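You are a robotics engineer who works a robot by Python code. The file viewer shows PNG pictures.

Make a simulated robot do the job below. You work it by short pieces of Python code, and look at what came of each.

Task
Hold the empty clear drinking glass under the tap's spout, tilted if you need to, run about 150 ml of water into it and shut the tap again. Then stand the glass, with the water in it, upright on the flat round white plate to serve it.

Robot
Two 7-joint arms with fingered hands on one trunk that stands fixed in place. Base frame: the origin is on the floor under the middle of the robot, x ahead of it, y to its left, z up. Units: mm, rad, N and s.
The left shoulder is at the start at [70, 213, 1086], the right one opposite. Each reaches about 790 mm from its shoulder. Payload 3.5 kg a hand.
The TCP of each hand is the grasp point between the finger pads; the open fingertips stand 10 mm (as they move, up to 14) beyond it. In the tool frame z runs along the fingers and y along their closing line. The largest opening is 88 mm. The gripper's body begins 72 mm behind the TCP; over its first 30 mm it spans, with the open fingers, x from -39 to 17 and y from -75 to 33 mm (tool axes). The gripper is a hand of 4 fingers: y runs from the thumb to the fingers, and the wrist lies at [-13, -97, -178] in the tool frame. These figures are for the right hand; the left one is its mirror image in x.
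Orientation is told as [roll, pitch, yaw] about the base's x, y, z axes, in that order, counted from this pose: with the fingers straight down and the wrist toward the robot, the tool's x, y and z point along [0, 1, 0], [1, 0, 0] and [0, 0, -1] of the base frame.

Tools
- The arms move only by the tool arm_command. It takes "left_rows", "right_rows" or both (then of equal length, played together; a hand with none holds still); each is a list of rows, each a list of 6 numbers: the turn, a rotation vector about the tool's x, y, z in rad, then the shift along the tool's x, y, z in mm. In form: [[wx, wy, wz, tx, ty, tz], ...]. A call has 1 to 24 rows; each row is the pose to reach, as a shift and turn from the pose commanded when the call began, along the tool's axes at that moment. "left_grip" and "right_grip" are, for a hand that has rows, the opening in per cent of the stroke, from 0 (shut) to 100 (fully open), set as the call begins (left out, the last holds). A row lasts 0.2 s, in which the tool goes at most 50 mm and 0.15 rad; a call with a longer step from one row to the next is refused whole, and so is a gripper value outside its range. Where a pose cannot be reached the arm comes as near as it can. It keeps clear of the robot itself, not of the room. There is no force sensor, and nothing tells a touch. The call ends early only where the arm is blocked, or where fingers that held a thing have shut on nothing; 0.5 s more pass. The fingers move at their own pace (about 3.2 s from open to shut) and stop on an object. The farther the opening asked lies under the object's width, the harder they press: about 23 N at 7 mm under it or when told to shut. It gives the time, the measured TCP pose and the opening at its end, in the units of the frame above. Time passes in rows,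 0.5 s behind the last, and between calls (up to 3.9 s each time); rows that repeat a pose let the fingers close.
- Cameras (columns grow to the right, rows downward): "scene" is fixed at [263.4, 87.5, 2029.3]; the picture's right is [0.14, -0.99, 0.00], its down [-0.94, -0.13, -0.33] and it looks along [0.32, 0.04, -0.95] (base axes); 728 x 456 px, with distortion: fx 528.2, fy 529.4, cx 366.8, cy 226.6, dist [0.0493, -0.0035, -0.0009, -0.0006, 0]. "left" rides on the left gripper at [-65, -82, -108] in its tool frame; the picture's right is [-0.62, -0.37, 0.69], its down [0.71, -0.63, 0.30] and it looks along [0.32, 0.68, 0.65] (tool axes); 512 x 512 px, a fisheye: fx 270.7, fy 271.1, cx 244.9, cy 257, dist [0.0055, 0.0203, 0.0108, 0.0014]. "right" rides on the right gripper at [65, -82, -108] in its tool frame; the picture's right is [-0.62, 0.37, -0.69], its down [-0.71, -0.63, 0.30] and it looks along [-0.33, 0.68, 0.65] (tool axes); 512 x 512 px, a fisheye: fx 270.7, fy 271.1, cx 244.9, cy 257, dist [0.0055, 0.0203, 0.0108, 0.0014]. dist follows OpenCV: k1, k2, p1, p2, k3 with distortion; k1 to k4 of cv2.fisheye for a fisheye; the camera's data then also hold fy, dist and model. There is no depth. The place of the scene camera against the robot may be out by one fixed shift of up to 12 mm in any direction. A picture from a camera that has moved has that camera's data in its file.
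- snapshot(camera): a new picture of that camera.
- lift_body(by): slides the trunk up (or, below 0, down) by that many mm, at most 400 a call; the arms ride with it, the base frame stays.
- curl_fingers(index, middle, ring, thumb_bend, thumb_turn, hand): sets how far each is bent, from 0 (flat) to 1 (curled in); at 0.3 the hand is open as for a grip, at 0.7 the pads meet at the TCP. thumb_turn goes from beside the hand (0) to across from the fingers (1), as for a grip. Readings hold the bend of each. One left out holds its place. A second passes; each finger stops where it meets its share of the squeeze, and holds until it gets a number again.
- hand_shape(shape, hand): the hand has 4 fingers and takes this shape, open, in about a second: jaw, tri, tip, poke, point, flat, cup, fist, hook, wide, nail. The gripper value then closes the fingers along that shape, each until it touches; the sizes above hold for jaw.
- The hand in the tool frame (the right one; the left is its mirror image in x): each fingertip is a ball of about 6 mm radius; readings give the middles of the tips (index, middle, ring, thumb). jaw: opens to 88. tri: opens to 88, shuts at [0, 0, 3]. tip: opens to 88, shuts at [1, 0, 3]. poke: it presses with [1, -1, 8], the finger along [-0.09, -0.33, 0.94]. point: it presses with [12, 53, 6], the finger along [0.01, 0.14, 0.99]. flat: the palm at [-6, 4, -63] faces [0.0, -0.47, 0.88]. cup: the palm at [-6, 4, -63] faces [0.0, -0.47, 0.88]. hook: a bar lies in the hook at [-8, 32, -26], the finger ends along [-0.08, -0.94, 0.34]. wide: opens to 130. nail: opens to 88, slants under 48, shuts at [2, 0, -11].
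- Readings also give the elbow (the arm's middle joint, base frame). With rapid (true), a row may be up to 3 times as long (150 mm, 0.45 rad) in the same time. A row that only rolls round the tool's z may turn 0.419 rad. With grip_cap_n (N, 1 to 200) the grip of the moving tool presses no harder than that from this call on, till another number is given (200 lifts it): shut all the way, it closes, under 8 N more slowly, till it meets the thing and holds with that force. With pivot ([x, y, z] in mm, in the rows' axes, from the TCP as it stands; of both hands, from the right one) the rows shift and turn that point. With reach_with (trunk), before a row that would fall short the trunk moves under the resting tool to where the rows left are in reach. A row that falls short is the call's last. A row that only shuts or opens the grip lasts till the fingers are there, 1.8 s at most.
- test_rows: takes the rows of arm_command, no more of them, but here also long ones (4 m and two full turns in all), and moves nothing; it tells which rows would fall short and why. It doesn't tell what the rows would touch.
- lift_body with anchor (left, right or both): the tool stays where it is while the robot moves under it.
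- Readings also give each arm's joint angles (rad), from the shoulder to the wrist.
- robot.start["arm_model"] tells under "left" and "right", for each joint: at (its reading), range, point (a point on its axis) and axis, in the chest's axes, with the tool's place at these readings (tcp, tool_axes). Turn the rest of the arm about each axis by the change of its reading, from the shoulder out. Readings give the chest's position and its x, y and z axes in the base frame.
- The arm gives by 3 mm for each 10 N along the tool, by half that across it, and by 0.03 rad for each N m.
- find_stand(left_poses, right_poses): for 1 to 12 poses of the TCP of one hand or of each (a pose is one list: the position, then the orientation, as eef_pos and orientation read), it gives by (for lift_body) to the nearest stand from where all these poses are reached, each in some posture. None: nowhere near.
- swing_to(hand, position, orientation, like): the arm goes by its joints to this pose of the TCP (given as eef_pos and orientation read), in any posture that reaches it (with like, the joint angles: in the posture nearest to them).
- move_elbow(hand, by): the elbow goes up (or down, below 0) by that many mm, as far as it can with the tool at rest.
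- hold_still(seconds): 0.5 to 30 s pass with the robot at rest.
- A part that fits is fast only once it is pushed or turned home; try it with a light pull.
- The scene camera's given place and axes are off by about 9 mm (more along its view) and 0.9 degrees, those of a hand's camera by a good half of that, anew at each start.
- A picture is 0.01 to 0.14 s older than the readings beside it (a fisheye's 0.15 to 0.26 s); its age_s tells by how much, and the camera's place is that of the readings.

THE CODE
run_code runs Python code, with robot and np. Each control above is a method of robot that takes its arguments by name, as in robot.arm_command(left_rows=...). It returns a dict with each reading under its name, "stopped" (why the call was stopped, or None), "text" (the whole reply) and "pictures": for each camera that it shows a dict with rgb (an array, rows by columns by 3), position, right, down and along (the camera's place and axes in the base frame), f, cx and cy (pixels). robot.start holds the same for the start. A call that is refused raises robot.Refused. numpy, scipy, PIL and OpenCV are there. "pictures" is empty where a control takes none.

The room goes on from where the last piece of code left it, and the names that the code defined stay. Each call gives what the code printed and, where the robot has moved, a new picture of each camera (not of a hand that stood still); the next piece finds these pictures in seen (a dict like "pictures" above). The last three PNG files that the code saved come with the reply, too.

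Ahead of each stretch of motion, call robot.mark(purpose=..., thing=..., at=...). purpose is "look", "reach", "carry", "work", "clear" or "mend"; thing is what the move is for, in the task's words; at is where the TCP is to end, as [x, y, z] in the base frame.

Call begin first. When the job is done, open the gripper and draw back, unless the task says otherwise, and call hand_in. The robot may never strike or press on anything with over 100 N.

Request:
begin()

```text
The code runs in /workdir/runs/start0.
clock: 0.0
left_eef_pos: [389.3, 405.3, 1155.8]
left_orientation: [0.0, 0.001, -0.001]
left_finger_gap: 87.8
left_shape: jaw
left_bend: [0.3, 0.3, 0.3, 0.3, 0.97]
left_fingertips: [[-4.5, 48.8, 1.3], [8.7, 50.3, 3.6], [23.3, 49.3, -0.5], [0.0, -50.3, 0.9]]
left_joint angles: [2.964, -0.11, -1.164, 1.822, -1.073, -0.641, -0.15]
left_elbow: [132.2, 207.0, 1378.4]
right_eef_pos: [510.1, -324.0, 1232.5]
right_orientation: [0.001, 0.001, -0.001]
right_finger_gap: 87.4
right_shape: jaw
right_bend: [0.3, 0.3, 0.3, 0.3, 0.97]
right_fingertips: [[4.7, 48.5, 1.6], [-9.4, 50.2, 3.3], [-23.3, 50.3, -0.1], [0.2, -49.5, 1.3]]
right_joint angles: [2.964, 0.428, 0.372, 1.281, 0.946, -0.862, -0.853]
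right_elbow: [146.5, -329.0, 1349.4]
trunk travel left (down, up): [-649.0, 191.0]
chest position: [2.1, 1.2, 1086.1]
chest axes: [[1.0, -0.0004, -0.0021], [0.0004, 1.0, 0.0001], [0.0021, -0.0001, 1.0]]
at 0 s; pictures: scene, right, left
```

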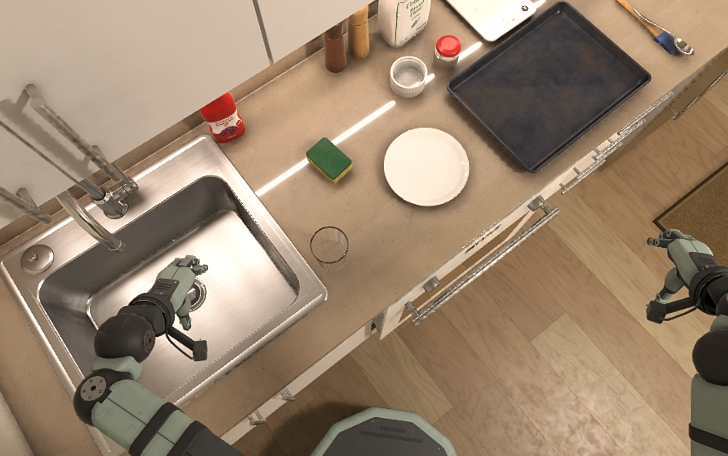

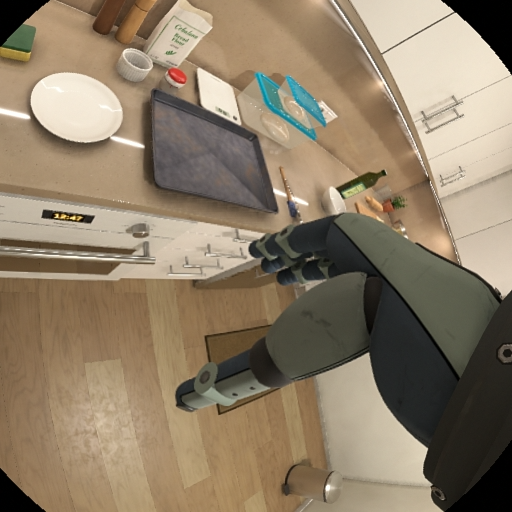

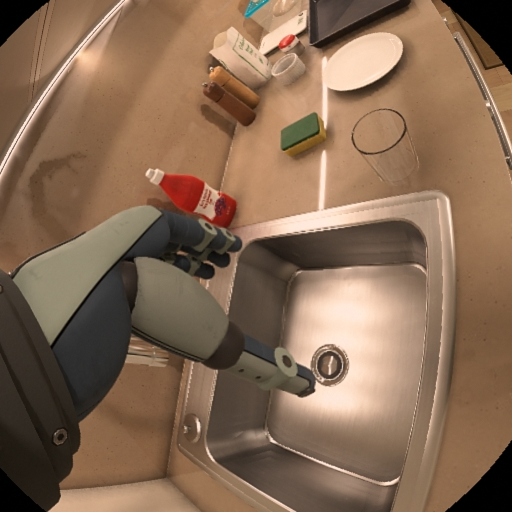

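```python
from PIL import Image
import cv2, json
S=robot.start
print({k:(v if k not in('pictures',) else None) for k,v in S.items()})
for c,p in S['pictures'].items():
    print(c,{k:v for k,v in p.items() if k!='rgb'})
def crop(p,box,s,name):
    im=Image.fromarray(np.array(p['rgb']).astype(np.uint8)).crop(box)
    im=im.resize((int(im.width*s),int(im.height*s)),Image.BICUBIC); im.save(name)
P0=S['pictures']
crop(P0['scene'],(0,70,200,290),5,'a.png')
crop(P0['scene'],(280,110,490,310),5,'b.png')
crop(P0['left'],(0,0,512,512),2,'c.png')
```

```text
{'stopped': None, 'text': 'clock: 0.0\nleft_eef_pos: [389.3, 405.3, 1155.8]\nleft_orientation: [0.0, 0.001, -0.001]\nleft_finger_gap: 87.8\nleft_shape: jaw\nleft_bend: [0.3, 0.3, 0.3, 0.3, 0.97]\nleft_fingertips: [[-4.5, 48.8, 1.3], [8.7, 50.3, 3.6], [23.3, 49.3, -0.5], [0.0, -50.3, 0.9]]\nleft_joint angles: [2.964, -0.11, -1.164, 1.822, -1.073, -0.641, -0.15]\nleft_elbow: [132.2, 207.0, 1378.4]\nright_eef_pos: [510.1, -324.0, 1232.5]\nright_orientation: [0.001, 0.001, -0.001]\nright_finger_gap: 87.4\nright_shape: jaw\nright_bend: [0.3, 0.3, 0.3, 0.3, 0.97]\nright_fingertips: [[4.7, 48.5, 1.6], [-9.4, 50.2, 3.3], [-23.3, 50.3, -0.1], [0.2, -49.5, 1.3]]\nright_joint angles: [2.964, 0.428, 0.372, 1.281, 0.946, -0.862, -0.853]\nright_elbow: [146.5, -329.0, 1349.4]\ntrunk travel left (down, up): [-649.0, 191.0]\nchest position: [2.1, 1.2, 1086.1]\nchest axes: [[1.0, -0.0004, -0.0021], [0.0004, 1.0, 0.0001], [0.0021, -0.0001, 1.0]]', 'clock': 0.0, 'left_eef_pos': [389.3, 405.3, 1155.8], 'left_orientation': [0.0, 0.001, -0.001], 'left_finger_gap': 87.8, 'left_shape': 'jaw', 'left_bend': [0.3, 0.3, 0.3, 0.3, 0.97], 'left_fingertips': [[-4.5, 48.8, 1.3], [8.7, 50.3, 3.6], [23.3, 49.3, -0.5], [0.0, -50.3, 0.9]], 'left_joint angles': [2.964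, -0.11, -1.164, 1.822, -1.073, -0.641, -0.15], 'left_elbow': [132.2, 207.0, 1378.4], 'right_eef_pos': [510.1, -324.0, 1232.5], 'right_orientation': [0.001, 0.001, -0.001], 'right_finger_gap': 87.4, 'right_shape': 'jaw', 'right_bend': [0.3, 0.3, 0.3, 0.3, 0.97], 'right_fingertips': [[4.7, 48.5, 1.6], [-9.4, 50.2, 3.3], [-23.3, 50.3, -0.1], [0.2, -49.5, 1.3]], 'right_joint angles': [2.964, 0.428, 0.372, 1.281, 0.946, -0.862, -0.853], 'right_elbow': [146.5, -329.0, 1349.4], 'trunk travel left (down, up)': [-649.0, 191.0], 'chest position': [2.1, 1.2, 1086.1], 'chest axes': [[1.0, -0.0004, -0.0021], [0.0004, 1.0, 0.0001], [0.0021, -0.0001, 1.0]], 'pictures': None, 'arm_model': {'left': {'at': [2.96287, -0.11048, -1.16344, 1.82177, -1.07285, -0.64054, -0.14992], 'range': [[-1.15192, 2.96706], [-0.40143, 2.56563], [-2.56563, 2.56563], [0.03491, 2.51327], [-1.46608, 1.46608], [-2.00713, 2.00713], [-3.00197, 3.00197]], 'point': [[67.7, 145.5, 0.3], [67.7, 213.0, 0.3], [83.2, 203.2, 86.9], [131.0, 206.8, 289.9], [216.8, 412.2, 270.1], [285.9, 418.7, 249.8], [319.1, 418.7, 205.9]], 'axis': [[0.0, -1.0, 0.0001], [-0.9844, 0.0, 0.1757], [-0.1746, 0.1102, -0.9785], [-0.8962, 0.3938, 0.2043], [0.2704, 0.1198, 0.9553], [0.1189, -0.9888, 0.0904], [-0.6044, 0.0001, 0.7967]], 'slides': [False, False, False, False, False, False, False], 'tcp': [383.3, 406.1, 72.2], 'tool_axes': [[0.0, 1.0, -0.0001], [1.0, 0.0, 0.0032], [0.0032, -0.0001, -1.0]]}, 'right': {'at': [2.96357, 0.42761, 0.37106, 1.28072, 0.94579, -0.86202, -0.85399], 'range': [[-1.15192, 2.96706], [-0.40143, 2.56563], [-2.56563, 2.56563], [0.03491, 2.51327], [-1.46608, 1.46608], [-2.00713, 2.00713], [-3.00197, 3.00197]], 'point': [[67.7, -145.3, 0.3], [67.7, -212.8, 0.3], [81.8, -249.5, 79.6], [142.0, -325.6, 264.3], [349.1, -296.1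, 342.8], [406.3, -337.4, 327.0], [439.5, -337.4, 283.2]], 'axis': [[0.0, -1.0, 0.0001], [0.9846, 0.0, -0.1749], [0.1592, -0.4146, 0.896], [-0.2894, 0.8481, 0.4438], [0.1175, 0.4916, -0.8628], [-0.6011, -0.6564, -0.4559], [0.6037, 0.0008, -0.7972]], 'slides': [False, False, False, False, False, False, False], 'tcp': [503.6, -324.7, 149.5], 'tool_axes': [[0.0, 1.0, 0.001], [1.0, 0.0, 0.0024], [0.0024, 0.001, -1.0]]}}}
scene {'position': array([ 263.4,   87.5, 2029.3]), 'right': array([ 0.135 , -0.9908,  0.    ]), 'down': array([-0.9367, -0.1277, -0.3261]), 'along': array([ 0.3231,  0.044 , -0.9453]), 'f': 528.2, 'cx': 366.8, 'cy': 226.6, 'fy': 529.4, 'dist': array([ 0.0493, -0.0035, -0.0009, -0.0006,  0.    ]), 'model': 'radial', 'age_s': 0.047}
right {'position': array([ 428. , -260.9, 1340.5]), 'right': array([ 0.3694, -0.6196,  0.6925]), 'down': array([-0.6305, -0.7146, -0.303 ]), 'along': array([ 0.6826, -0.3247, -0.6547]), 'f': 270.7, 'cx': 244.9, 'cy': 257.0, 'fy': 271.1, 'dist': array([0.0055, 0.0203, 0.0108, 0.0014]), 'model': 'fisheye', 'age_s': 0.182}
left {'position': array([ 305.4,  342.1, 1264.4]), 'right': array([-0.3684, -0.6203, -0.6924]), 'down': array([-0.6305,  0.7141, -0.3042]), 'along': array([ 0.6832,  0.3245, -0.6542]), 'f': 270.7, 'cx': 244.9, 'cy': 257.0, 'fy': 271.1, 'dist': array([0.0055, 0.0203, 0.0108, 0.0014]), 'model': 'fisheye', 'age_s': 0.228}
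at 0 s; pictures: a.png, b.png, c.png
```

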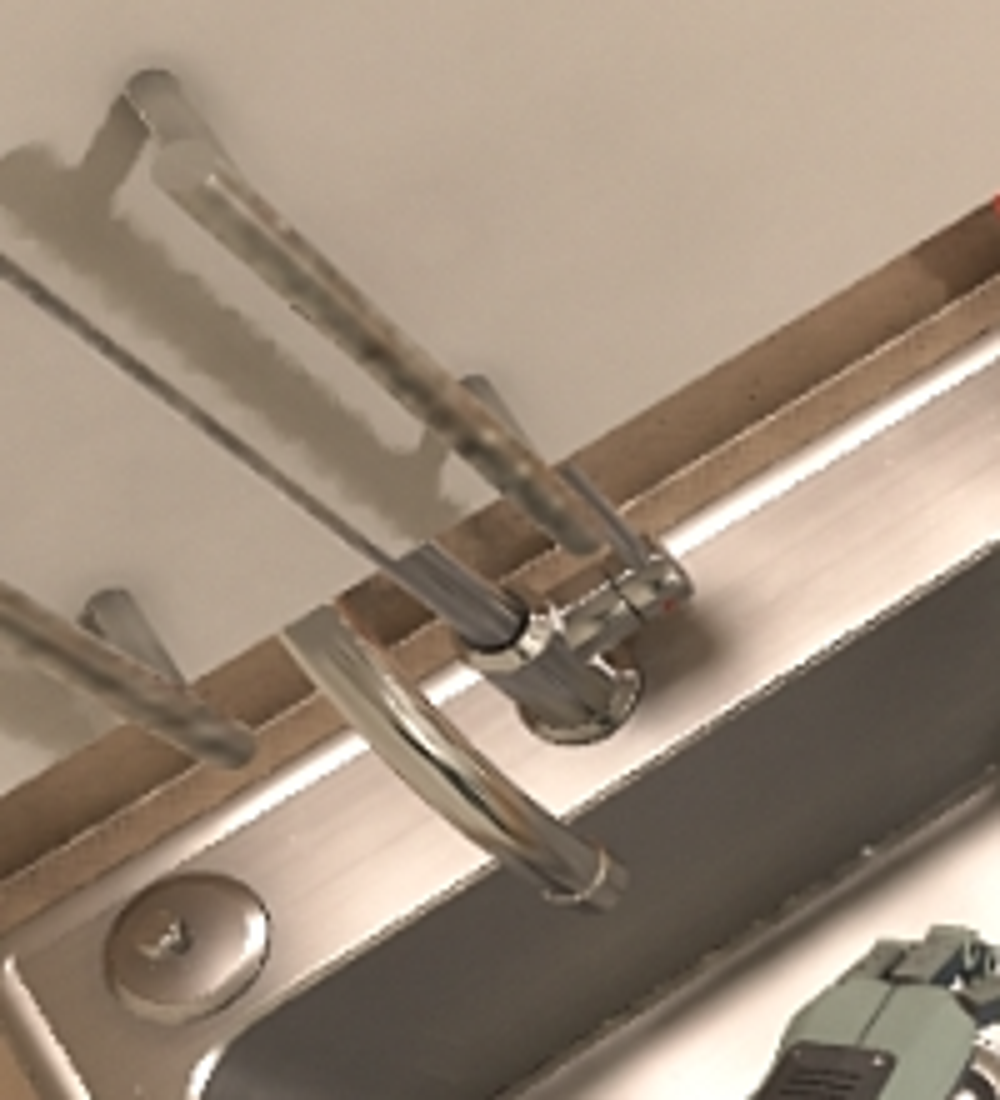

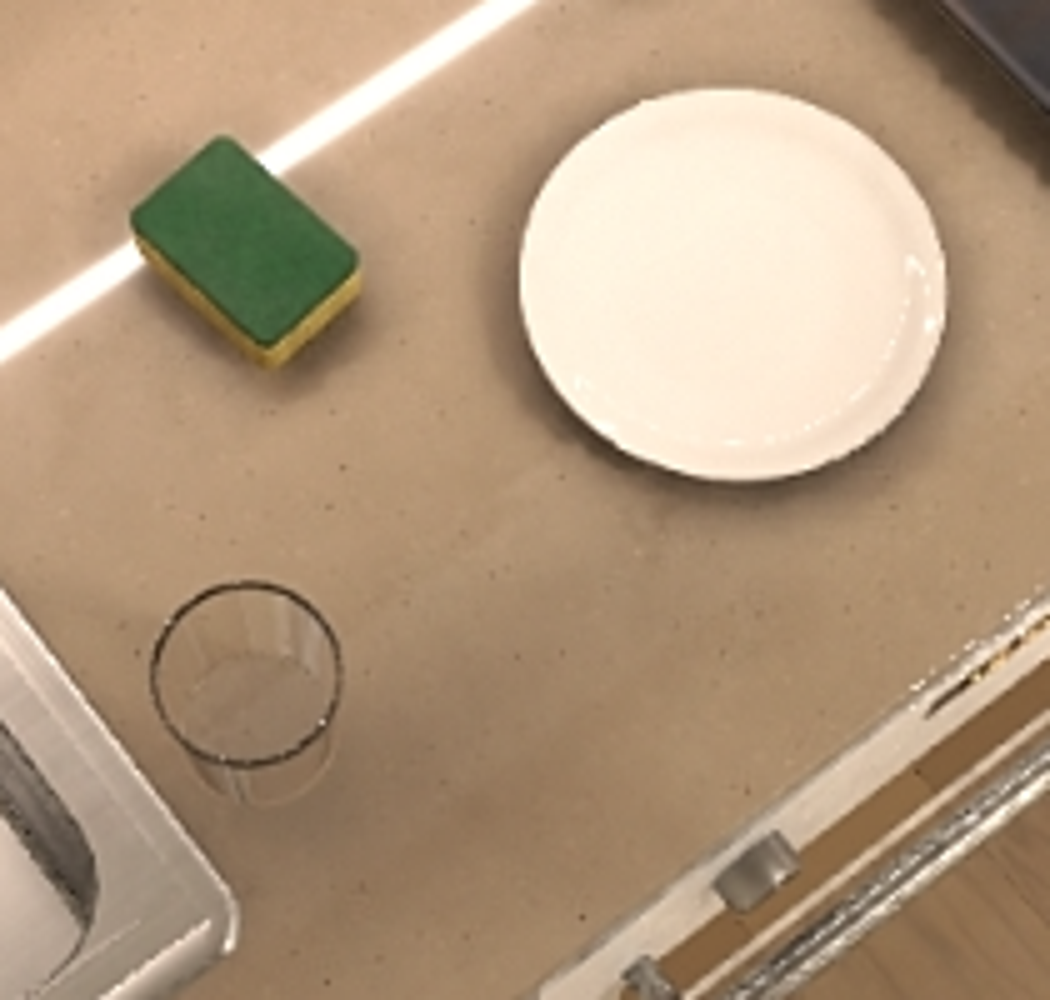

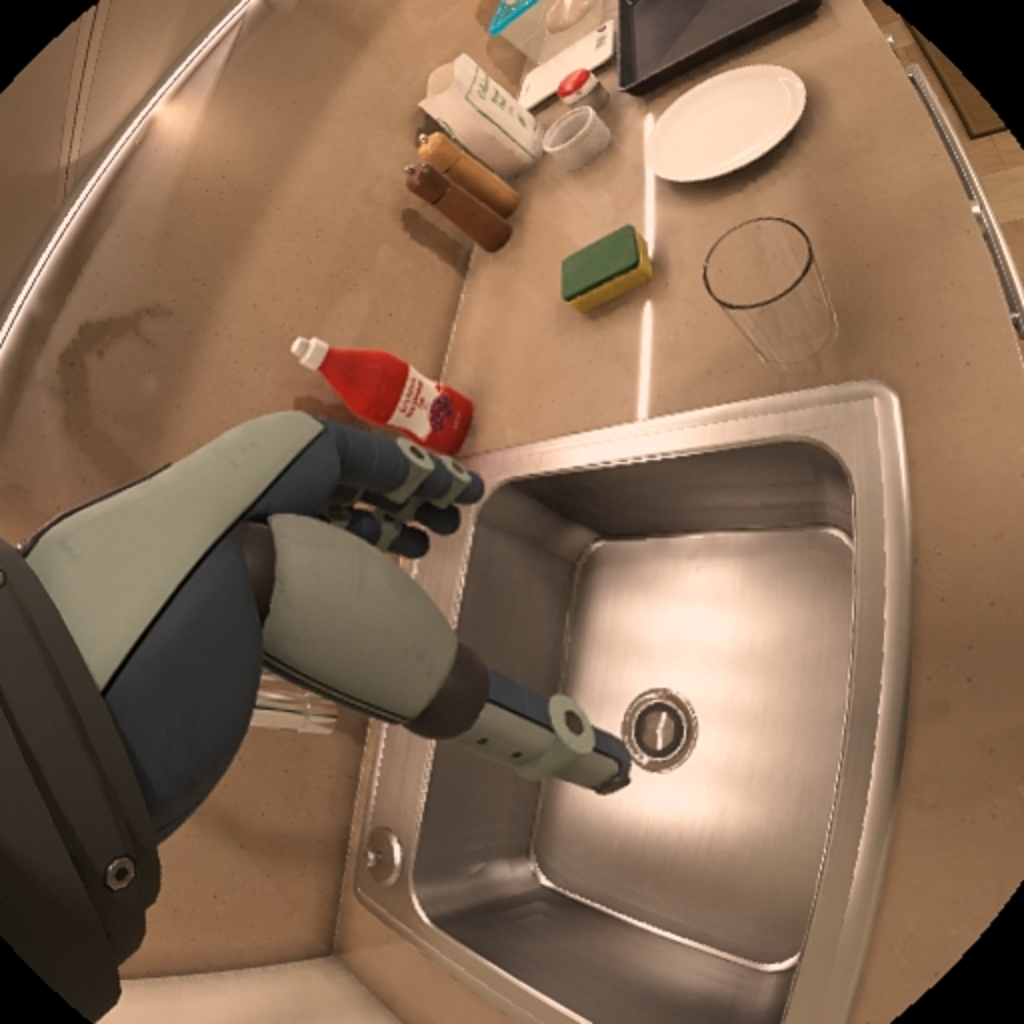

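```python
np.set_printoptions(precision=3,suppress=True,linewidth=160)
from scipy.spatial.transform import Rotation as Rot
from scipy.optimize import least_squares
def KK(p): return np.array([[p['f'],0,p['cx']],[0,p['fy'],p['cy']],[0,0,1.]])
def RR(p):
    R=np.array([p['right'],p['down'],p['along']]).T
    u,s,v=np.linalg.svd(R); return u@v
def ray(p,uv):
    a=np.array(uv,float).reshape(-1,1,2)
    if p['model']=='fisheye':
        x=(a[:,0,0]-p['cx'])/p['f'];y=(a[:,0,1]-p['cy'])/p['fy'];rd=np.hypot(x,y);th=rd.copy();k=p['dist']
        for i in range(30):
            f=th*(1+k[0]*th**2+k[1]*th**4+k[2]*th**6+k[3]*th**8)-rd
            df=1+3*k[0]*th**2+5*k[1]*th**4+7*k[2]*th**6+9*k[3]*th**8
            th-=f/df
        d=np.stack([np.sin(th)*x/rd,np.sin(th)*y/rd,np.cos(th)],1)
    else:
        n=cv2.undistortPoints(a,KK(p),np.array(p['dist']))[:,0]; d=np.c_[n,np.ones(len(n))]
    d=d@RR(p).T; d/=np.linalg.norm(d,axis=1,keepdims=True)
    return d[0] if np.ndim(uv)==1 else d
def proj(p,X):
    X1=np.array(X,float).reshape(-1,3); c=(X1-p['position'])@RR(p)
    if p['model']=='fisheye':
        r=np.hypot(c[:,0],c[:,1])+1e-9; th=np.arctan2(r,c[:,2]);k=p['dist']
        rd=th*(1+k[0]*th**2+k[1]*th**4+k[2]*th**6+k[3]*th**8)
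        o=np.stack([p['cx']+p['f']*rd*c[:,0]/r,p['cy']+p['fy']*rd*c[:,1]/r],1)
    else:
        o=cv2.projectPoints(c,np.zeros(3),np.zeros(3),KK(p),np.array(p['dist']))[0][:,0]
    return o[0] if np.ndim(X)==1 else o
def onz(p,uv,z):
    d=ray(p,uv); o=np.array(p['position'])
    return o+d*((z-o[2])/d[...,2])[...,None]
def tri(*obs):
    A=np.zeros((3,3));b=np.zeros(3)
    for p,uv in obs:
        d=ray(p,uv);M=np.eye(3)-np.outer(d,d);A+=M;b+=M@p['position']
    X=np.linalg.solve(A,b)
    return X,np.array([np.linalg.norm(np.cross(X-p['position'],ray(p,uv))) for p,uv in obs])
sc,L0,R0=P0['scene'],P0['left'],P0['right']
print('drain',tri((sc,(190,294)),(L0,(330,365))))
print('knob',tri((sc,(32.5,257)),(L0,(184.5,429))))
print('sink corner FR',tri((sc,(326.5,298)),(L0,(446,193))))
print('sponge',tri((sc,(333,179)),(L0,(319,131))),tri((sc,(306,153)),(L0,(281,150))),tri((sc,(324.5,137)),(L0,(280.5,131))),tri((sc,(351.5,161.5)),(L0,(316,112))))
print('plate',tri((sc,(426.3,166.5)),(L0,(363.5,61)),(R0,(76,107))))
print('redlid',tri((sc,(448,45)),(L0,(286.5,41)),(R0,(176.5,75))))
print('glass rim',tri((sc,(329,244.5)),(L0,(379,131))))
print('glass bot',tri((sc,(331.5,255.5)),(L0,(398,166))))
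crop(L0,(330,90,450,210),8,'a.png')
crop(sc,(295,215,365,285),14,'b.png')
crop(sc,(85,150,155,230),14,'c.png')
```

```text
drain (array([495.436, 617.442, 582.135]), array([5.946, 5.946]))
knob (array([468.448, 841.823, 918.659]), array([10.045, 10.045]))
sink corner FR (array([473.18 , 202.668, 892.757]), array([5.059, 5.059]))
sponge (array([746.461, 230.397, 917.052]), array([1.576, 1.576])) (array([805.98 , 306.202, 914.258]), array([1.298, 1.298])) (array([851.376, 269.671, 918.175]), array([1.622, 1.622])) (array([794.833, 194.347, 919.178]), array([1.748, 1.748]))
plate (array([793.718,  25.948, 918.242]), array([12.339,  3.483, 10.228]))
redlid (array([1109.366,    9.674,  954.484]), array([7.273, 0.934, 7.394]))
glass rim (array([570.657, 206.517, 977.292]), array([3.619, 3.619]))
glass bot (array([571.415, 206.681, 887.011]), array([4.874, 4.874]))
at 0 s; pictures: a.png, b.png, c.png
```

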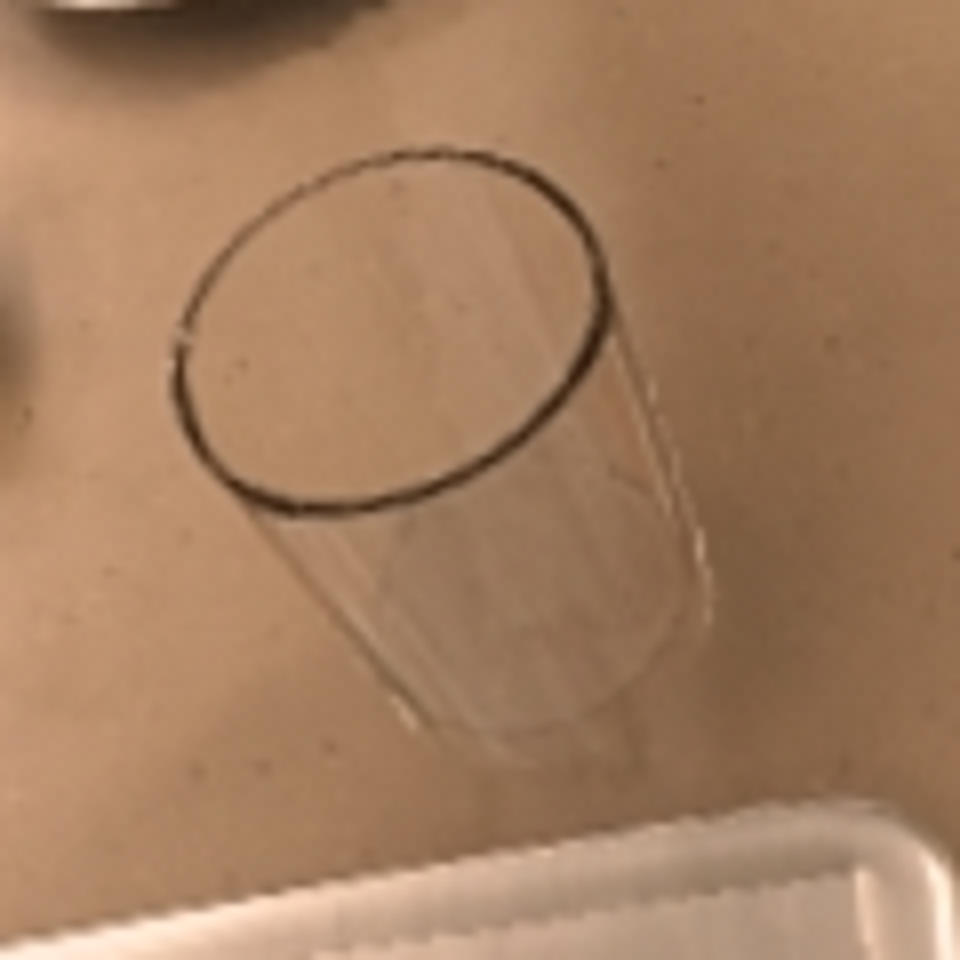

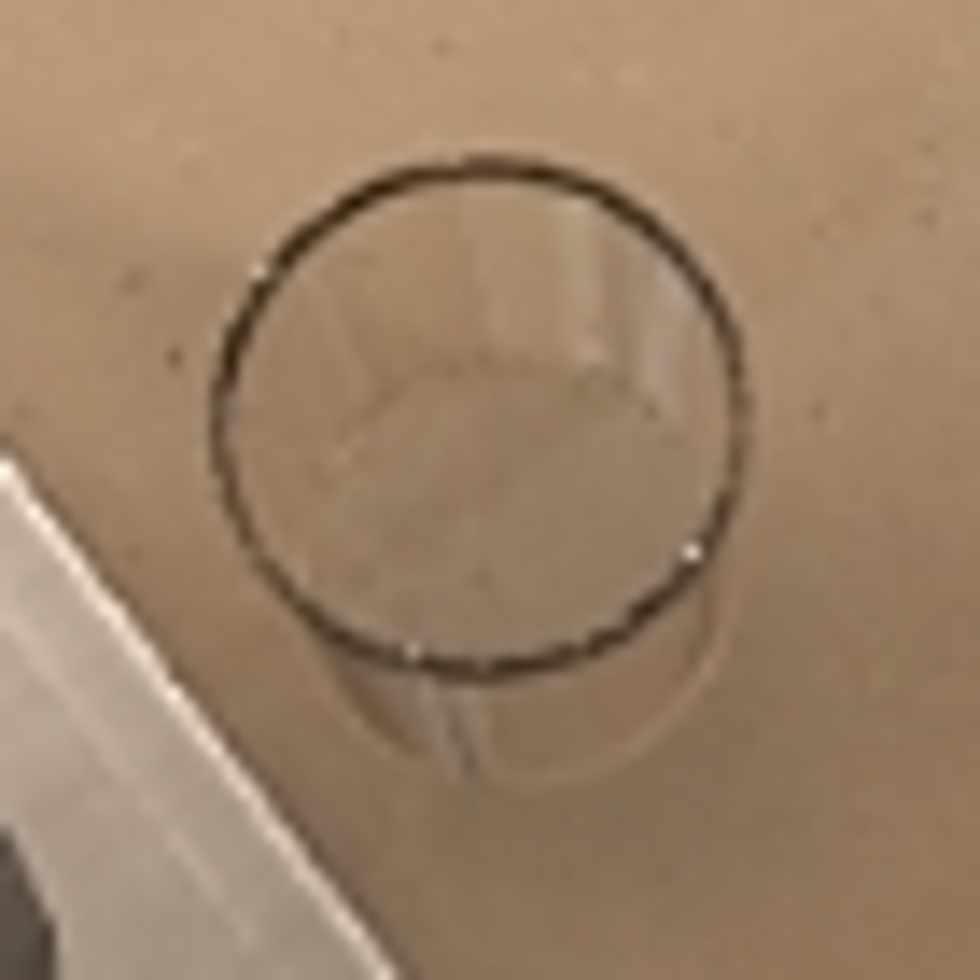

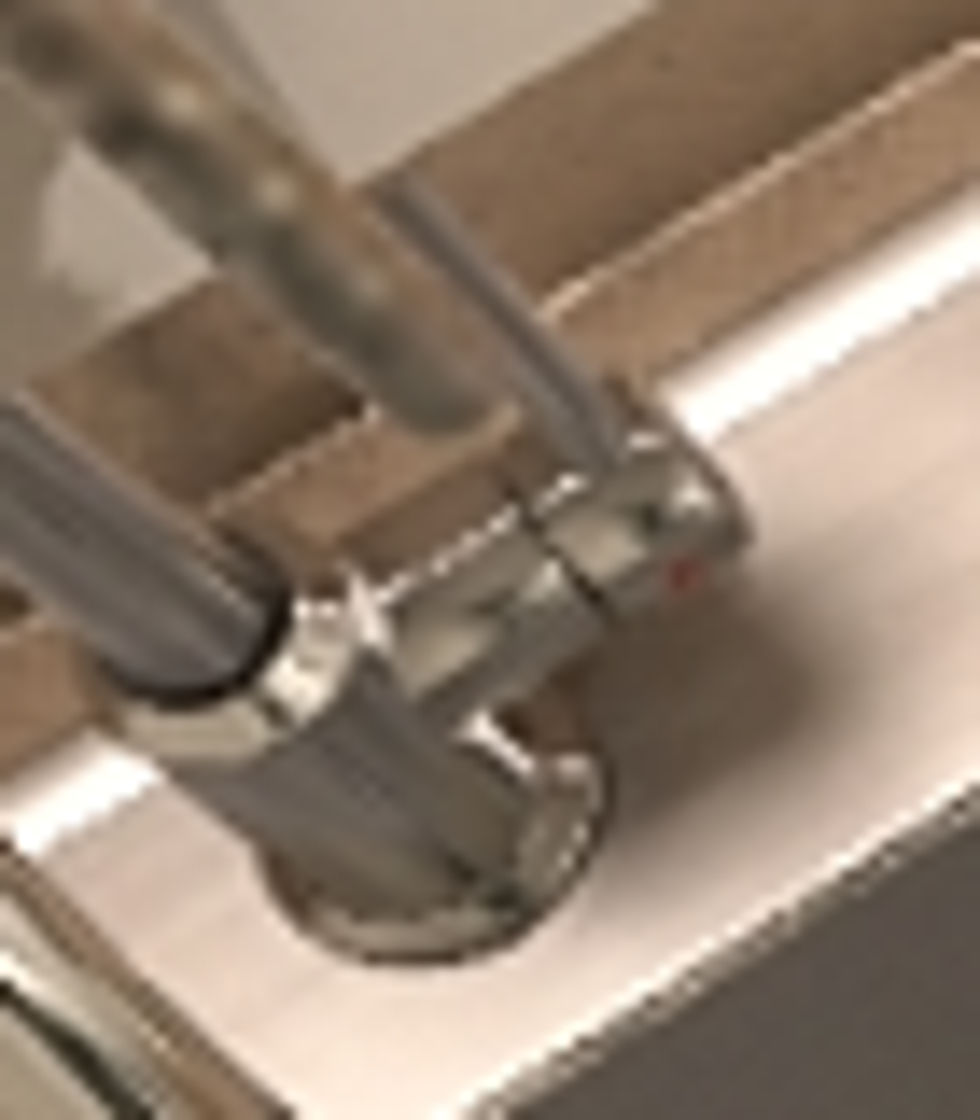

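```python
ZC=892
for n,uv in dict(tapbase=(115.5,209),sinkFR=(326.5,298),sinkBR=(204,133),sinkBL=(0,262),sinkFL=(110,455),wall1=(245,97),wall2=(320,52),edge1=(385,309),edge2=(690,85),edge3=(225,432),bottle=(228,128),knob=(38,260)).items():
    print(n,onz(sc,uv,ZC))
def topview(p,z,name,x0=100,x1=1200,y0=-300,y1=1000,s=1.3):
    xs=np.arange(x1,x0,-s); ys=np.arange(y1,y0,-s)
    X,Y=np.meshgrid(xs,ys,indexing='ij')
    uv=proj(p,np.c_[X.ravel(),Y.ravel(),np.full(X.size,z)]).reshape(*X.shape,2).astype(np.float32)
    im=cv2.remap(np.array(p['rgb']).astype(np.uint8),uv[...,0],uv[...,1],cv2.INTER_CUBIC)
    for x in range(x0,x1,100):
        r=int((x1-x)/s);cv2.line(im,(0,r),(im.shape[1],r),(0,255,255),1);cv2.putText(im,str(x),(2,r-2),0,.4,(0,0,255))
    for y in range(y0,y1,100):
        r=int((y1-y)/s);cv2.line(im,(r,0),(r,im.shape[0]),(0,255,255),1);cv2.putText(im,str(y),(r+2,12),0,.4,(0,0,255))
    Image.fromarray(im).save(name)
topview(sc,ZC,'a.png');topview(L0,ZC,'b.png');topview(R0,ZC,'c.png')
```

```text
tapbase [616.516 713.094 892.   ]
sinkFR [477.918 205.125 892.   ]
sinkBR [834.756 560.912 892.   ]
sinkBL [463.204 920.405 892.   ]
sinkFL [118.471 572.767 892.   ]
wall1 [946.243 484.193 892.   ]
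wall2 [1101.78   322.163  892.   ]
edge1 [471.302  76.121 892.   ]
edge2 [1122.163 -596.338  892.   ]
edge3 [186.192 361.71  892.   ]
bottle [856.118 507.076 892.   ]
knob [478.107 842.798 892.   ]
at 0 s; pictures: a.png, b.png, c.png
```

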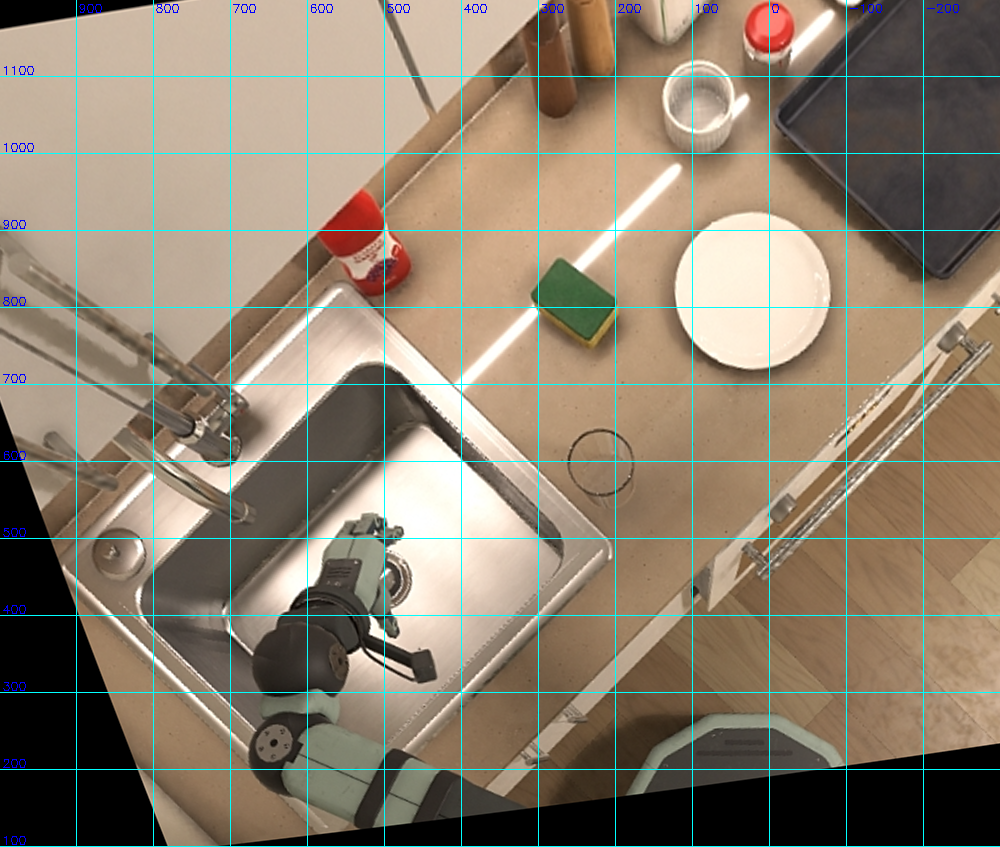

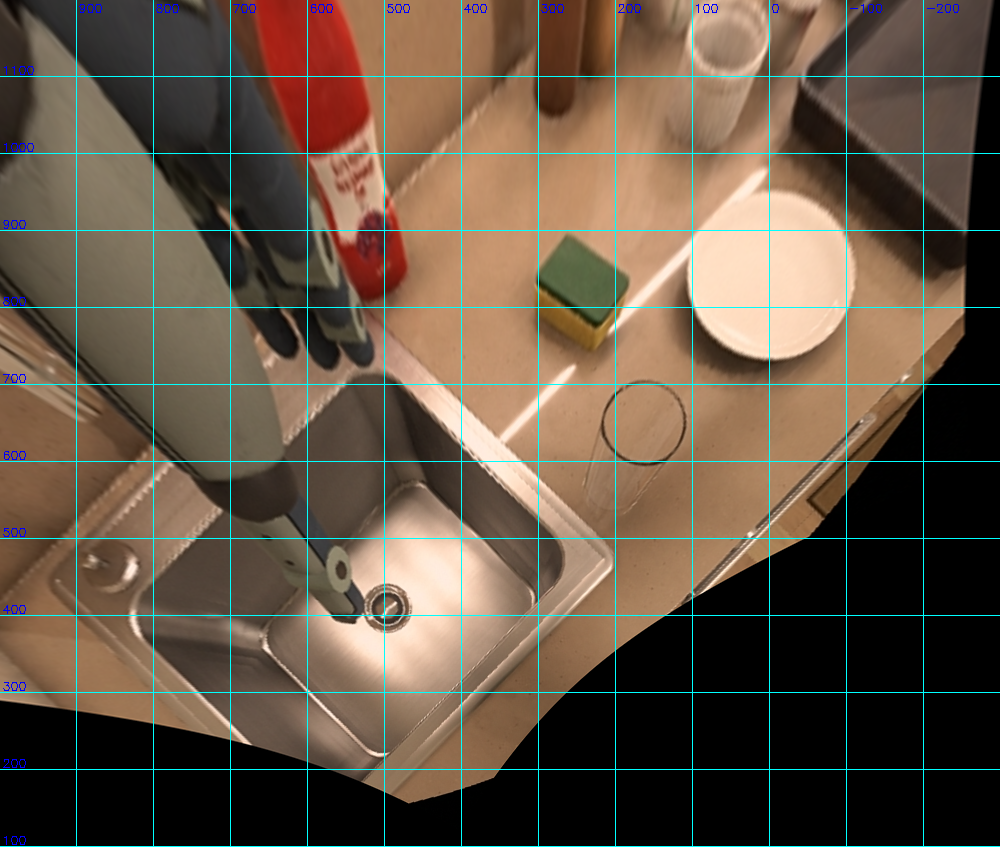

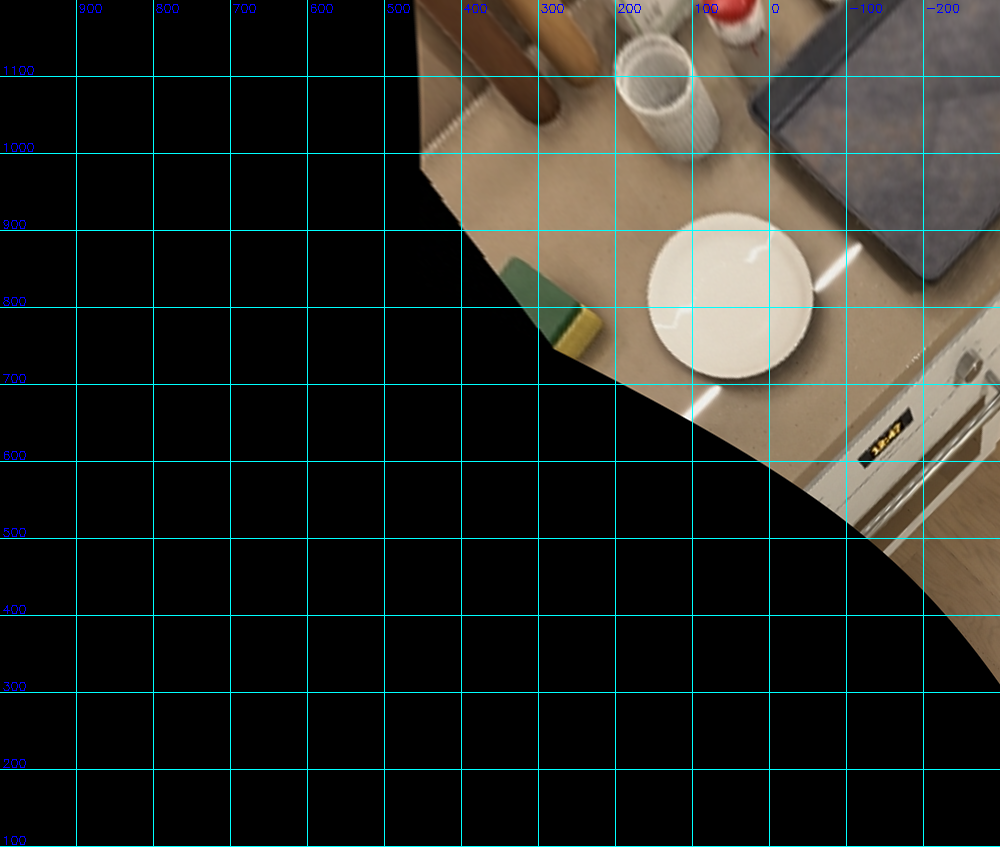

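```python
print('spout',tri((sc,(121,247)),(L0,(167,357))))
crop(L0,(100,310,220,400),8,'a.png')
crop(sc,(45,175,145,265),10,'b.png')
AM=S['arm_model']
def fk(hand,q,full=False):
    m=AM[hand];R=np.eye(3);t=np.zeros(3);pts=[]
    for i in range(7):
        a=np.array(m['axis'][i]);a/=np.linalg.norm(a);p=np.array(m['point'][i])
        pts.append(R@p+t)
        Ri=Rot.from_rotvec(a*(q[i]-m['at'][i])).as_matrix()
        t=t+R@(p-Ri@p);R=R@Ri
    P=R@np.array(m['tcp'])+t;T=R@np.array(m['tool_axes']).T
    return (P,T,np.array(pts)) if full else (P,T)
rng=np.random.default_rng(0)
for tgt in [(495,592,0)]:
  lo,hi=np.array(AM['right']['range']).T
  for k in range(5):
    r=least_squares(lambda q:fk('right',q)[0]-np.array(tgt),rng.uniform(lo,hi),bounds=(lo,hi))
    print(r.x,fk('right',r.x)[0],np.linalg.norm(r.fun))
```

```text
spout (array([ 476.388,  576.748, 1094.938]), array([8.943, 8.943]))
[ 1.569 -0.401  1.57   1.02  -0.066 -0.033 -2.937] [449.655 411.954   0.006] 185.66874557887343
[ 1.568 -0.401  1.571  1.021  0.     0.257 -0.4  ] [449.704 412.156   0.045] 185.4600507192863
[ 1.568 -0.401  1.571  1.02  -0.061 -0.038 -2.994] [449.662 411.989   0.056] 185.63272525431162
[-1.152  2.566 -1.765  2.103 -0.06  -0.039 -3.001] [405.427 136.079  49.737] 467.2909052122625
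[ 1.568 -0.401  1.571  1.02  -0.061 -0.039 -2.995] [449.662 411.989   0.034] 185.63236154151193
at 0 s; pictures: a.png, b.png
```

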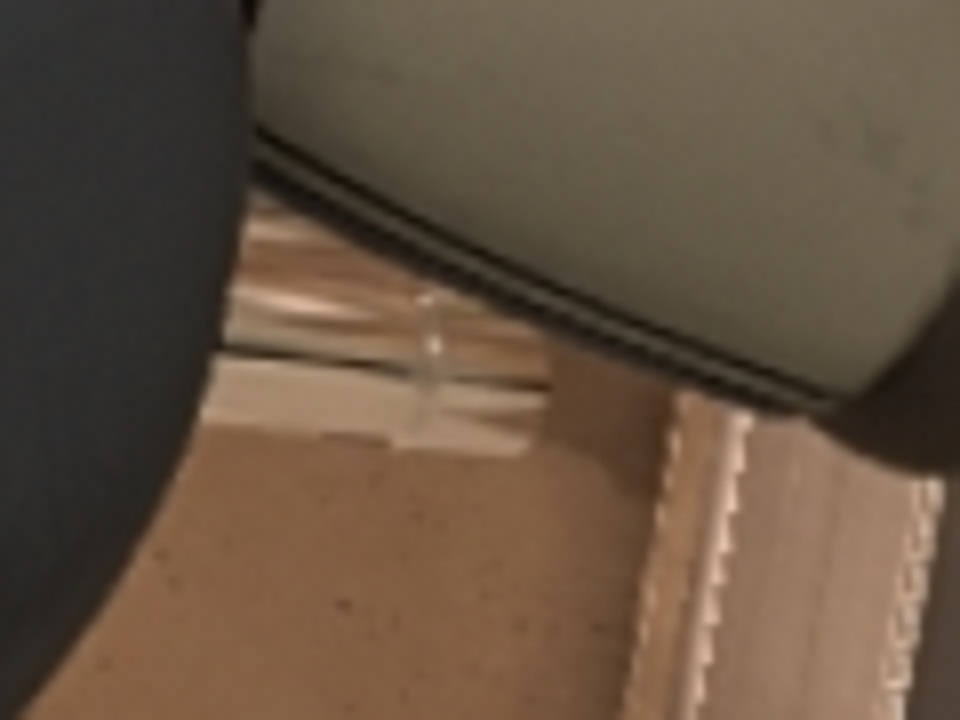

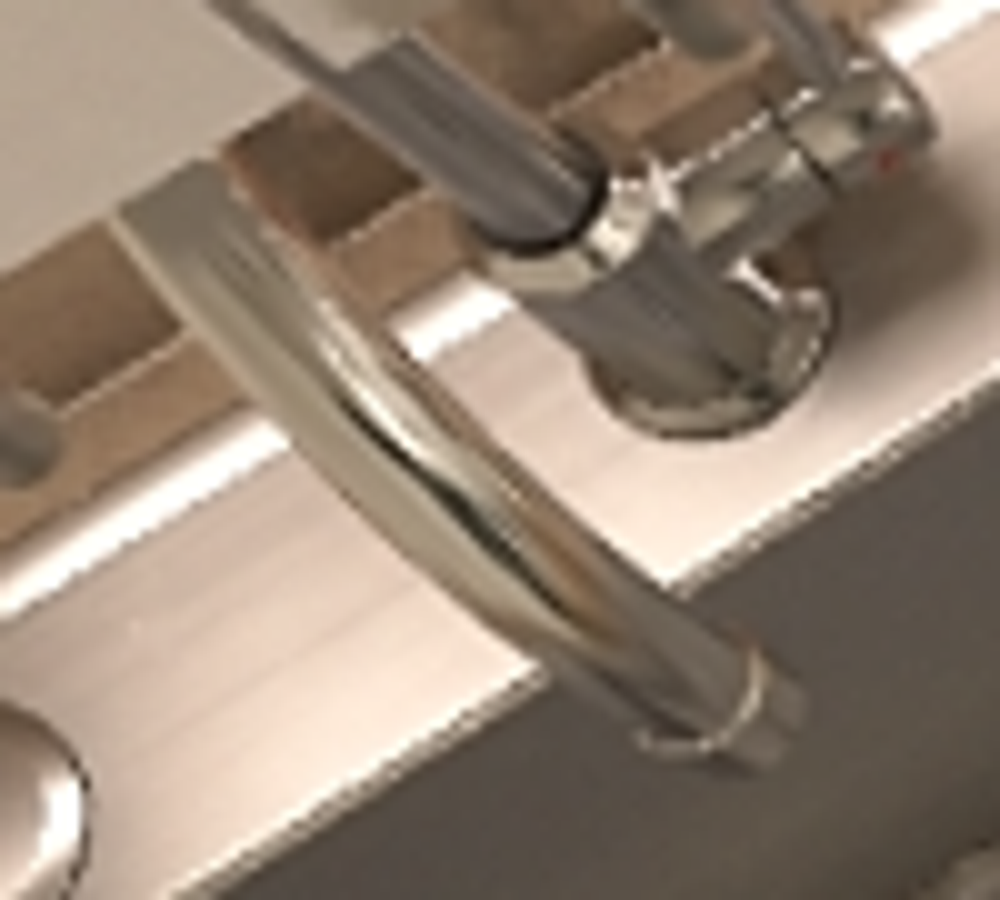

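```python
T0=np.array([[0,1,0],[1,0,0],[0,0,-1.]]).T
def o2R(o): return Rot.from_euler('xyz',o).as_matrix()@T0
def R2o(R): return Rot.from_matrix(R@T0.T).as_euler('xyz')
def side(head,pitch,hand='left'):
    h,p=np.radians([head,pitch])
    z=np.array([np.cos(h)*np.cos(p),np.sin(h)*np.cos(p),-np.sin(p)]);y=np.array([-np.sin(h),np.cos(h),0])*(1 if hand=='left' else -1)
    return np.array([np.cross(y,z),y,z]).T
def pose(P,R): return [float(a) for a in list(P)+list(R2o(R))]
for h in (70,90,105,120):
    r=robot.find_stand(right_poses=[pose([470,555,1020],side(h,10,'right'))]);print('R spout',h,r['text'])
for n,P,hs in [('glass',[571,206,950],(-60,-45,-30)),('pre',[507,270,990],(-60,-45,-30)),('spout',[478,577,1020],(0,20,40,60,75)),('lever',[708,593,1070],(-15,0,15,30,45)),('plate',[800,25,962],(-60,-45,-30))]:
    for h in hs:
        r=robot.find_stand(left_poses=[pose(P,side(h,20))]);print(n,h,r['text'])
TB=np.array([616.,713,0]);U=np.array([1,-1,0])/2**.5;V=np.array([1,1,0])/2**.5;Z=np.array([0,0,1.])
def uvz(X): d=np.array(X)-TB; return np.stack([d@U,d@V,d@Z],-1)
def xyz(u,v,z): return TB+u*U+v*V+z*Z
print('side wall',uvz(onz(L0,(168,478),ZC)),uvz(onz(L0,(200,508),ZC)),uvz(onz(sc,(20,456),ZC)))
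lo,hi=np.array(AM['left']['range']).T
for q4 in (0.035,0.2,0.4,0.6,1,2,2.51):
  for q5 in (0,1.4):
    P,T,pts=fk('left',[1.5,0,0,q4,q5,0,0],True);print(q4,q5,np.linalg.norm(pts[5]-pts[1]))
```

```text
R spout 70 by: None
R spout 90 by: None
R spout 105 by: None
R spout 120 by: None
glass -60 by: 0.0
glass -45 by: 0.0
glass -30 by: 0.0
pre -60 by: 0.0
pre -45 by: 0.0
pre -30 by: 0.0
spout 0 by: 0.0
spout 20 by: 0.0
spout 40 by: 0.0
spout 60 by: 0.0
spout 75 by: 0.0
lever -15 by: 0.0
lever 0 by: 0.0
lever 15 by: 0.0
lever 30 by: None
lever 45 by: None
plate -60 by: None
plate -45 by: 0.0
plate -30 by: None
side wall [-385.429   52.974  892.   ] [-381.276  -82.701  892.   ] [-387.221 -346.881  892.   ]
0.035 0 589.932276552874
0.035 1.4 534.652249830061
0.2 0 591.8475940294601
0.2 1.4 536.8726142479442
0.4 0 588.7725154222638
0.4 1.4 534.8175745939077
0.6 0 579.8146399632204
0.6 1.4 527.5844828350017
1 0 544.6664050012424
1 1.4 497.95781507751377
2 0 366.9711482232976
2 1.4 345.879646235842
2.51 0 237.97644807190153
2.51 1.4 237.82955156556721
at 0 s; pictures: scene
```

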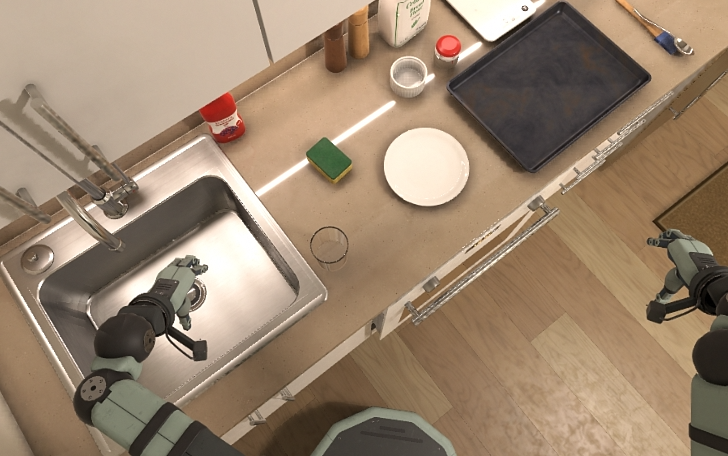

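```python
from scipy.spatial.transform import Slerp
from scipy.interpolate import CubicSpline, PchipInterpolator
CH=np.array(S['chest position']);CA=np.array(S['chest axes']).T
cmdP=np.array(S['left_eef_pos']);cmdR=o2R([0,0,0])
def mkrows(poses,P=None,R=None):
    P=cmdP if P is None else P;R=cmdR if R is None else R
    return [[float(a) for a in np.r_[Rot.from_matrix(R.T@r).as_rotvec(),R.T@(np.array(p)-P)]] for p,r in poses]
def path(way,n,ease=True,start=None):
    way=[start or (cmdP,cmdR)]+list(way)
    Ps=np.array([w[0] for w in way],float);R0_=way[0][1]
    rv=np.array([Rot.from_matrix(R0_.T@w[1]).as_rotvec() for w in way])
    d=np.maximum(np.linalg.norm(np.diff(Ps,axis=0),axis=1),333*np.linalg.norm(np.diff(rv,axis=0),axis=1))+1e-6
    s=np.r_[0,np.cumsum(d)]/d.sum();f=PchipInterpolator(s,np.c_[Ps,rv])
    k=np.arange(n);w=np.minimum(1,np.minimum(k+1,n-k)/2.5) if ease else np.ones(n)
    t=np.cumsum(w)/w.sum()
    return [(a[:3],R0_@Rot.from_rotvec(a[3:]).as_matrix()) for a in f(np.clip(t,0,1))]
def steps(ps):
    q=[(cmdP,cmdR)]+ps
    return max(np.linalg.norm(q[i+1][0]-q[i][0]) for i in range(len(ps))),max(Rot.from_matrix(q[i][1].T@q[i+1][1]).magnitude() for i in range(len(ps)))
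LOG=[]
def show(r):
    print('t',r['clock'],'stop',r['stopped'],'P',r['left_eef_pos'],'err',np.array(r['left_eef_pos'])-cmdP,'rot err',Rot.from_matrix(cmdR.T@o2R(r['left_orientation'])).as_rotvec(),'gap',r['left_finger_gap'],'\n bend',r['left_bend'],'tips',r['left_fingertips'],'\n q',r['left_joint angles'],'elbow',r['left_elbow'],'chest',r['chest position'])
def go(ps,quiet=False,**kw):
    global cmdP,cmdR,last
    r=robot.arm_command(left_rows=mkrows(ps),**kw)
    cmdP,cmdR=np.array(ps[-1][0],float),ps[-1][1];last=r;LOG.append(r)
    if not quiet or r['stopped']: show(r)
    if r['stopped']: print(r['text'])
    return r
def simik(ps,q):
    q=np.array(q,float);out=[]
    for P,R in ps:
        q0=np.clip(q,lo+1e-3,hi-1e-3)
        def f(q):
            p,T=fk('left',q);return np.r_[(CA@p+CH-P),300*Rot.from_matrix(R.T@CA@T).as_rotvec(),3*(q-q0)]
        r=least_squares(f,q0,bounds=(lo,hi));q=r.x;pts=fk('left',q,True)[2]@CA.T+CH
        out.append((q,pts,np.linalg.norm(r.fun[:6])))
    return out
Rg=side(-45,20)
ps=path([([500,277,1000],Rg)],13)
print(steps(ps))
for q,pts,e in simik(ps,S['left_joint angles']): print(q,pts[3].round(),pts[4].round(),pts[5].round(),round(e,1))
print(robot.test_rows(left_rows=mkrows(ps))['text'])
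print(robot.test_rows(left_rows=mkrows(ps+[([571,206,950],Rg),([571,230,1030],Rg),([580,480,1050],side(15,20)),([708,593,1070],side(10,20)),([580,480,1050],side(15,20)),([478,577,1020],side(50,20)),([600,300,1030],side(-10,20)),([795,25,1000],side(-45,20)),([795,25,962],side(-45,20))]))['text'])
```

```text
(np.float64(20.192407052024173), 0.12498178101894468)
[ 2.956 -0.106 -1.145  1.845 -1.064 -0.605 -0.118] [ 136.  209. 1375.] [ 224.  413. 1348.] [ 293.  418. 1326.] 0.0
[ 2.955 -0.092 -1.124  1.892 -1.055 -0.544 -0.069] [ 137.  213. 1375.] [ 226.  414. 1334.] [ 294.  418. 1310.] 0.0
[ 2.952 -0.072 -1.098  1.954 -1.044 -0.46  -0.013] [ 139.  218. 1375.] [ 228.  415. 1315.] [ 295.  417. 1288.] 0.0
[ 2.945 -0.05  -1.072  2.018 -1.035 -0.368  0.038] [ 141.  225. 1374.] [ 229.  414. 1295.] [ 295.  415. 1265.] 0.0
[ 2.933 -0.023 -1.043  2.082 -1.028 -0.266  0.083] [ 145.  232. 1372.] [ 231.  413. 1274.] [ 296.  411. 1241.] 0.0
[ 2.916  0.008 -1.011  2.144 -1.024 -0.156  0.123] [ 151.  241. 1370.] [ 234.  411. 1251.] [ 297.  405. 1216.] 0.0
[ 2.892  0.046 -0.973  2.203 -1.024 -0.036  0.156] [ 158.  252. 1367.] [ 237.  408. 1228.] [ 297.  398. 1190.] 0.0
[ 2.859  0.092 -0.928  2.257 -1.03   0.092  0.183] [ 168.  264. 1362.] [ 240.  405. 1203.] [ 299.  388. 1164.] 0.0
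[ 2.815  0.146 -0.873  2.304 -1.043  0.23   0.202] [ 180.  279. 1354.] [ 245.  400. 1178.] [ 300.  377. 1136.] 0.0
[ 2.758  0.21  -0.806  2.341 -1.064  0.374  0.209] [ 195.  296. 1342.] [ 251.  395. 1150.] [ 303.  364. 1109.] 0.0
[ 2.686  0.284 -0.722  2.366 -1.097  0.522  0.199] [ 212.  315. 1326.] [ 258.  388. 1120.] [ 306.  350. 1082.] 0.0
[ 2.614  0.351 -0.64   2.375 -1.135  0.64   0.174] [ 227.  332. 1309.] [ 263.  382. 1094.] [ 309.  337. 1060.] 0.0
[ 2.572  0.388 -0.593  2.375 -1.159  0.698  0.153] [ 234.  341. 1298.] [ 267.  378. 1080.] [ 310.  330. 1049.] 0.0
every row is in reach
left fingertips at the last pose, as now bent (base frame): [[535.0, 310.0, 1005.0], [533.0, 313.0, 991.0], [527.0, 319.0, 979.0], [463.0, 242.0, 1000.0]]
every row is in reach
left fingertips at the last pose, as now bent (base frame): [[830.0, 58.0, 967.0], [828.0, 61.0, 953.0], [822.0, 67.0, 941.0], [758.0, -10.0, 962.0]]
at 0 s; pictures: scene
```

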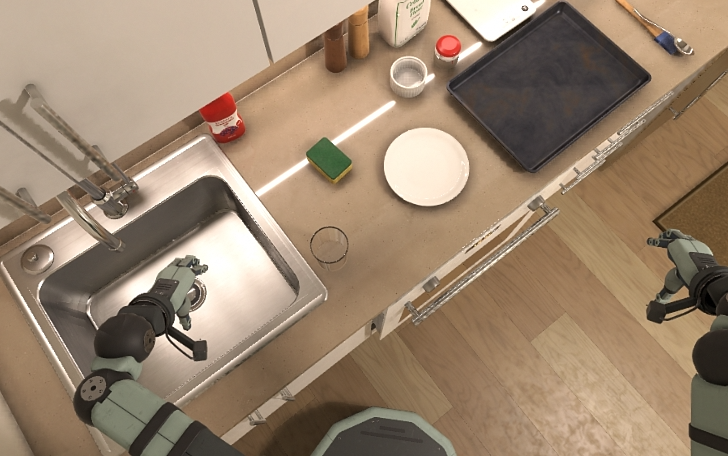

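```python
R_s=o2R(S['left_orientation'])
camT=R_s.T@(L0['position']-np.array(S['left_eef_pos']));camR=R_s.T@RR(L0)
def camat(P,R):
    c=dict(L0);c['position']=P+R@camT;M=R@camR;c['right'],c['down'],c['along']=M.T;return c
for P,R in ps+[(np.array([571,206,950]),Rg)]:
    c=camat(P,R);print(c['position'].round(),proj(c,[[658,670,965],[658,670,1060],[478,577,1090],[571,206,977],[571,206,890]]).round().tolist())
```

```text
[ 309.  340. 1260.] [[178.0, 308.0], [137.0, 295.0], [162.0, 351.0], [381.0, 140.0], [398.0, 175.0]]
[ 316.  336. 1251.] [[165.0, 308.0], [125.0, 291.0], [142.0, 351.0], [387.0, 158.0], [401.0, 195.0]]
[ 324.  331. 1239.] [[149.0, 305.0], [110.0, 283.0], [116.0, 348.0], [392.0, 180.0], [402.0, 220.0]]
[ 332.  326. 1226.] [[132.0, 299.0], [95.0, 272.0], [88.0, 339.0], [395.0, 201.0], [400.0, 244.0]]
[ 339.  321. 1213.] [[116.0, 290.0], [81.0, 257.0], [61.0, 325.0], [394.0, 222.0], [395.0, 267.0]]
[ 346.  316. 1199.] [[101.0, 277.0], [69.0, 239.0], [34.0, 304.0], [392.0, 242.0], [387.0, 288.0]]
[ 353.  310. 1184.] [[87.0, 261.0], [60.0, 218.0], [10.0, 277.0], [387.0, 260.0], [377.0, 308.0]]
[ 359.  304. 1169.] [[75.0, 242.0], [53.0, 195.0], [-11.0, 244.0], [381.0, 275.0], [365.0, 326.0]]
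[ 365.  298. 1152.] [[67.0, 220.0], [51.0, 168.0], [-27.0, 204.0], [373.0, 289.0], [350.0, 341.0]]
[ 371.  291. 1136.] [[61.0, 195.0], [52.0, 140.0], [-37.0, 159.0], [364.0, 300.0], [335.0, 353.0]]
[ 377.  284. 1118.] [[60.0, 168.0], [58.0, 111.0], [-39.0, 110.0], [356.0, 308.0], [318.0, 363.0]]
[ 382.  278. 1104.] [[63.0, 146.0], [67.0, 87.0], [-34.0, 68.0], [349.0, 313.0], [304.0, 368.0]]
[ 384.  274. 1097.] [[65.0, 134.0], [73.0, 76.0], [-29.0, 47.0], [346.0, 314.0], [297.0, 369.0]]
[ 455.  203. 1047.] [[8.0, 98.0], [13.0, 34.0], [-146.0, -30.0], [274.0, 266.0], [223.0, 359.0]]
at 0 s; pictures: none, as the robot has not moved
```

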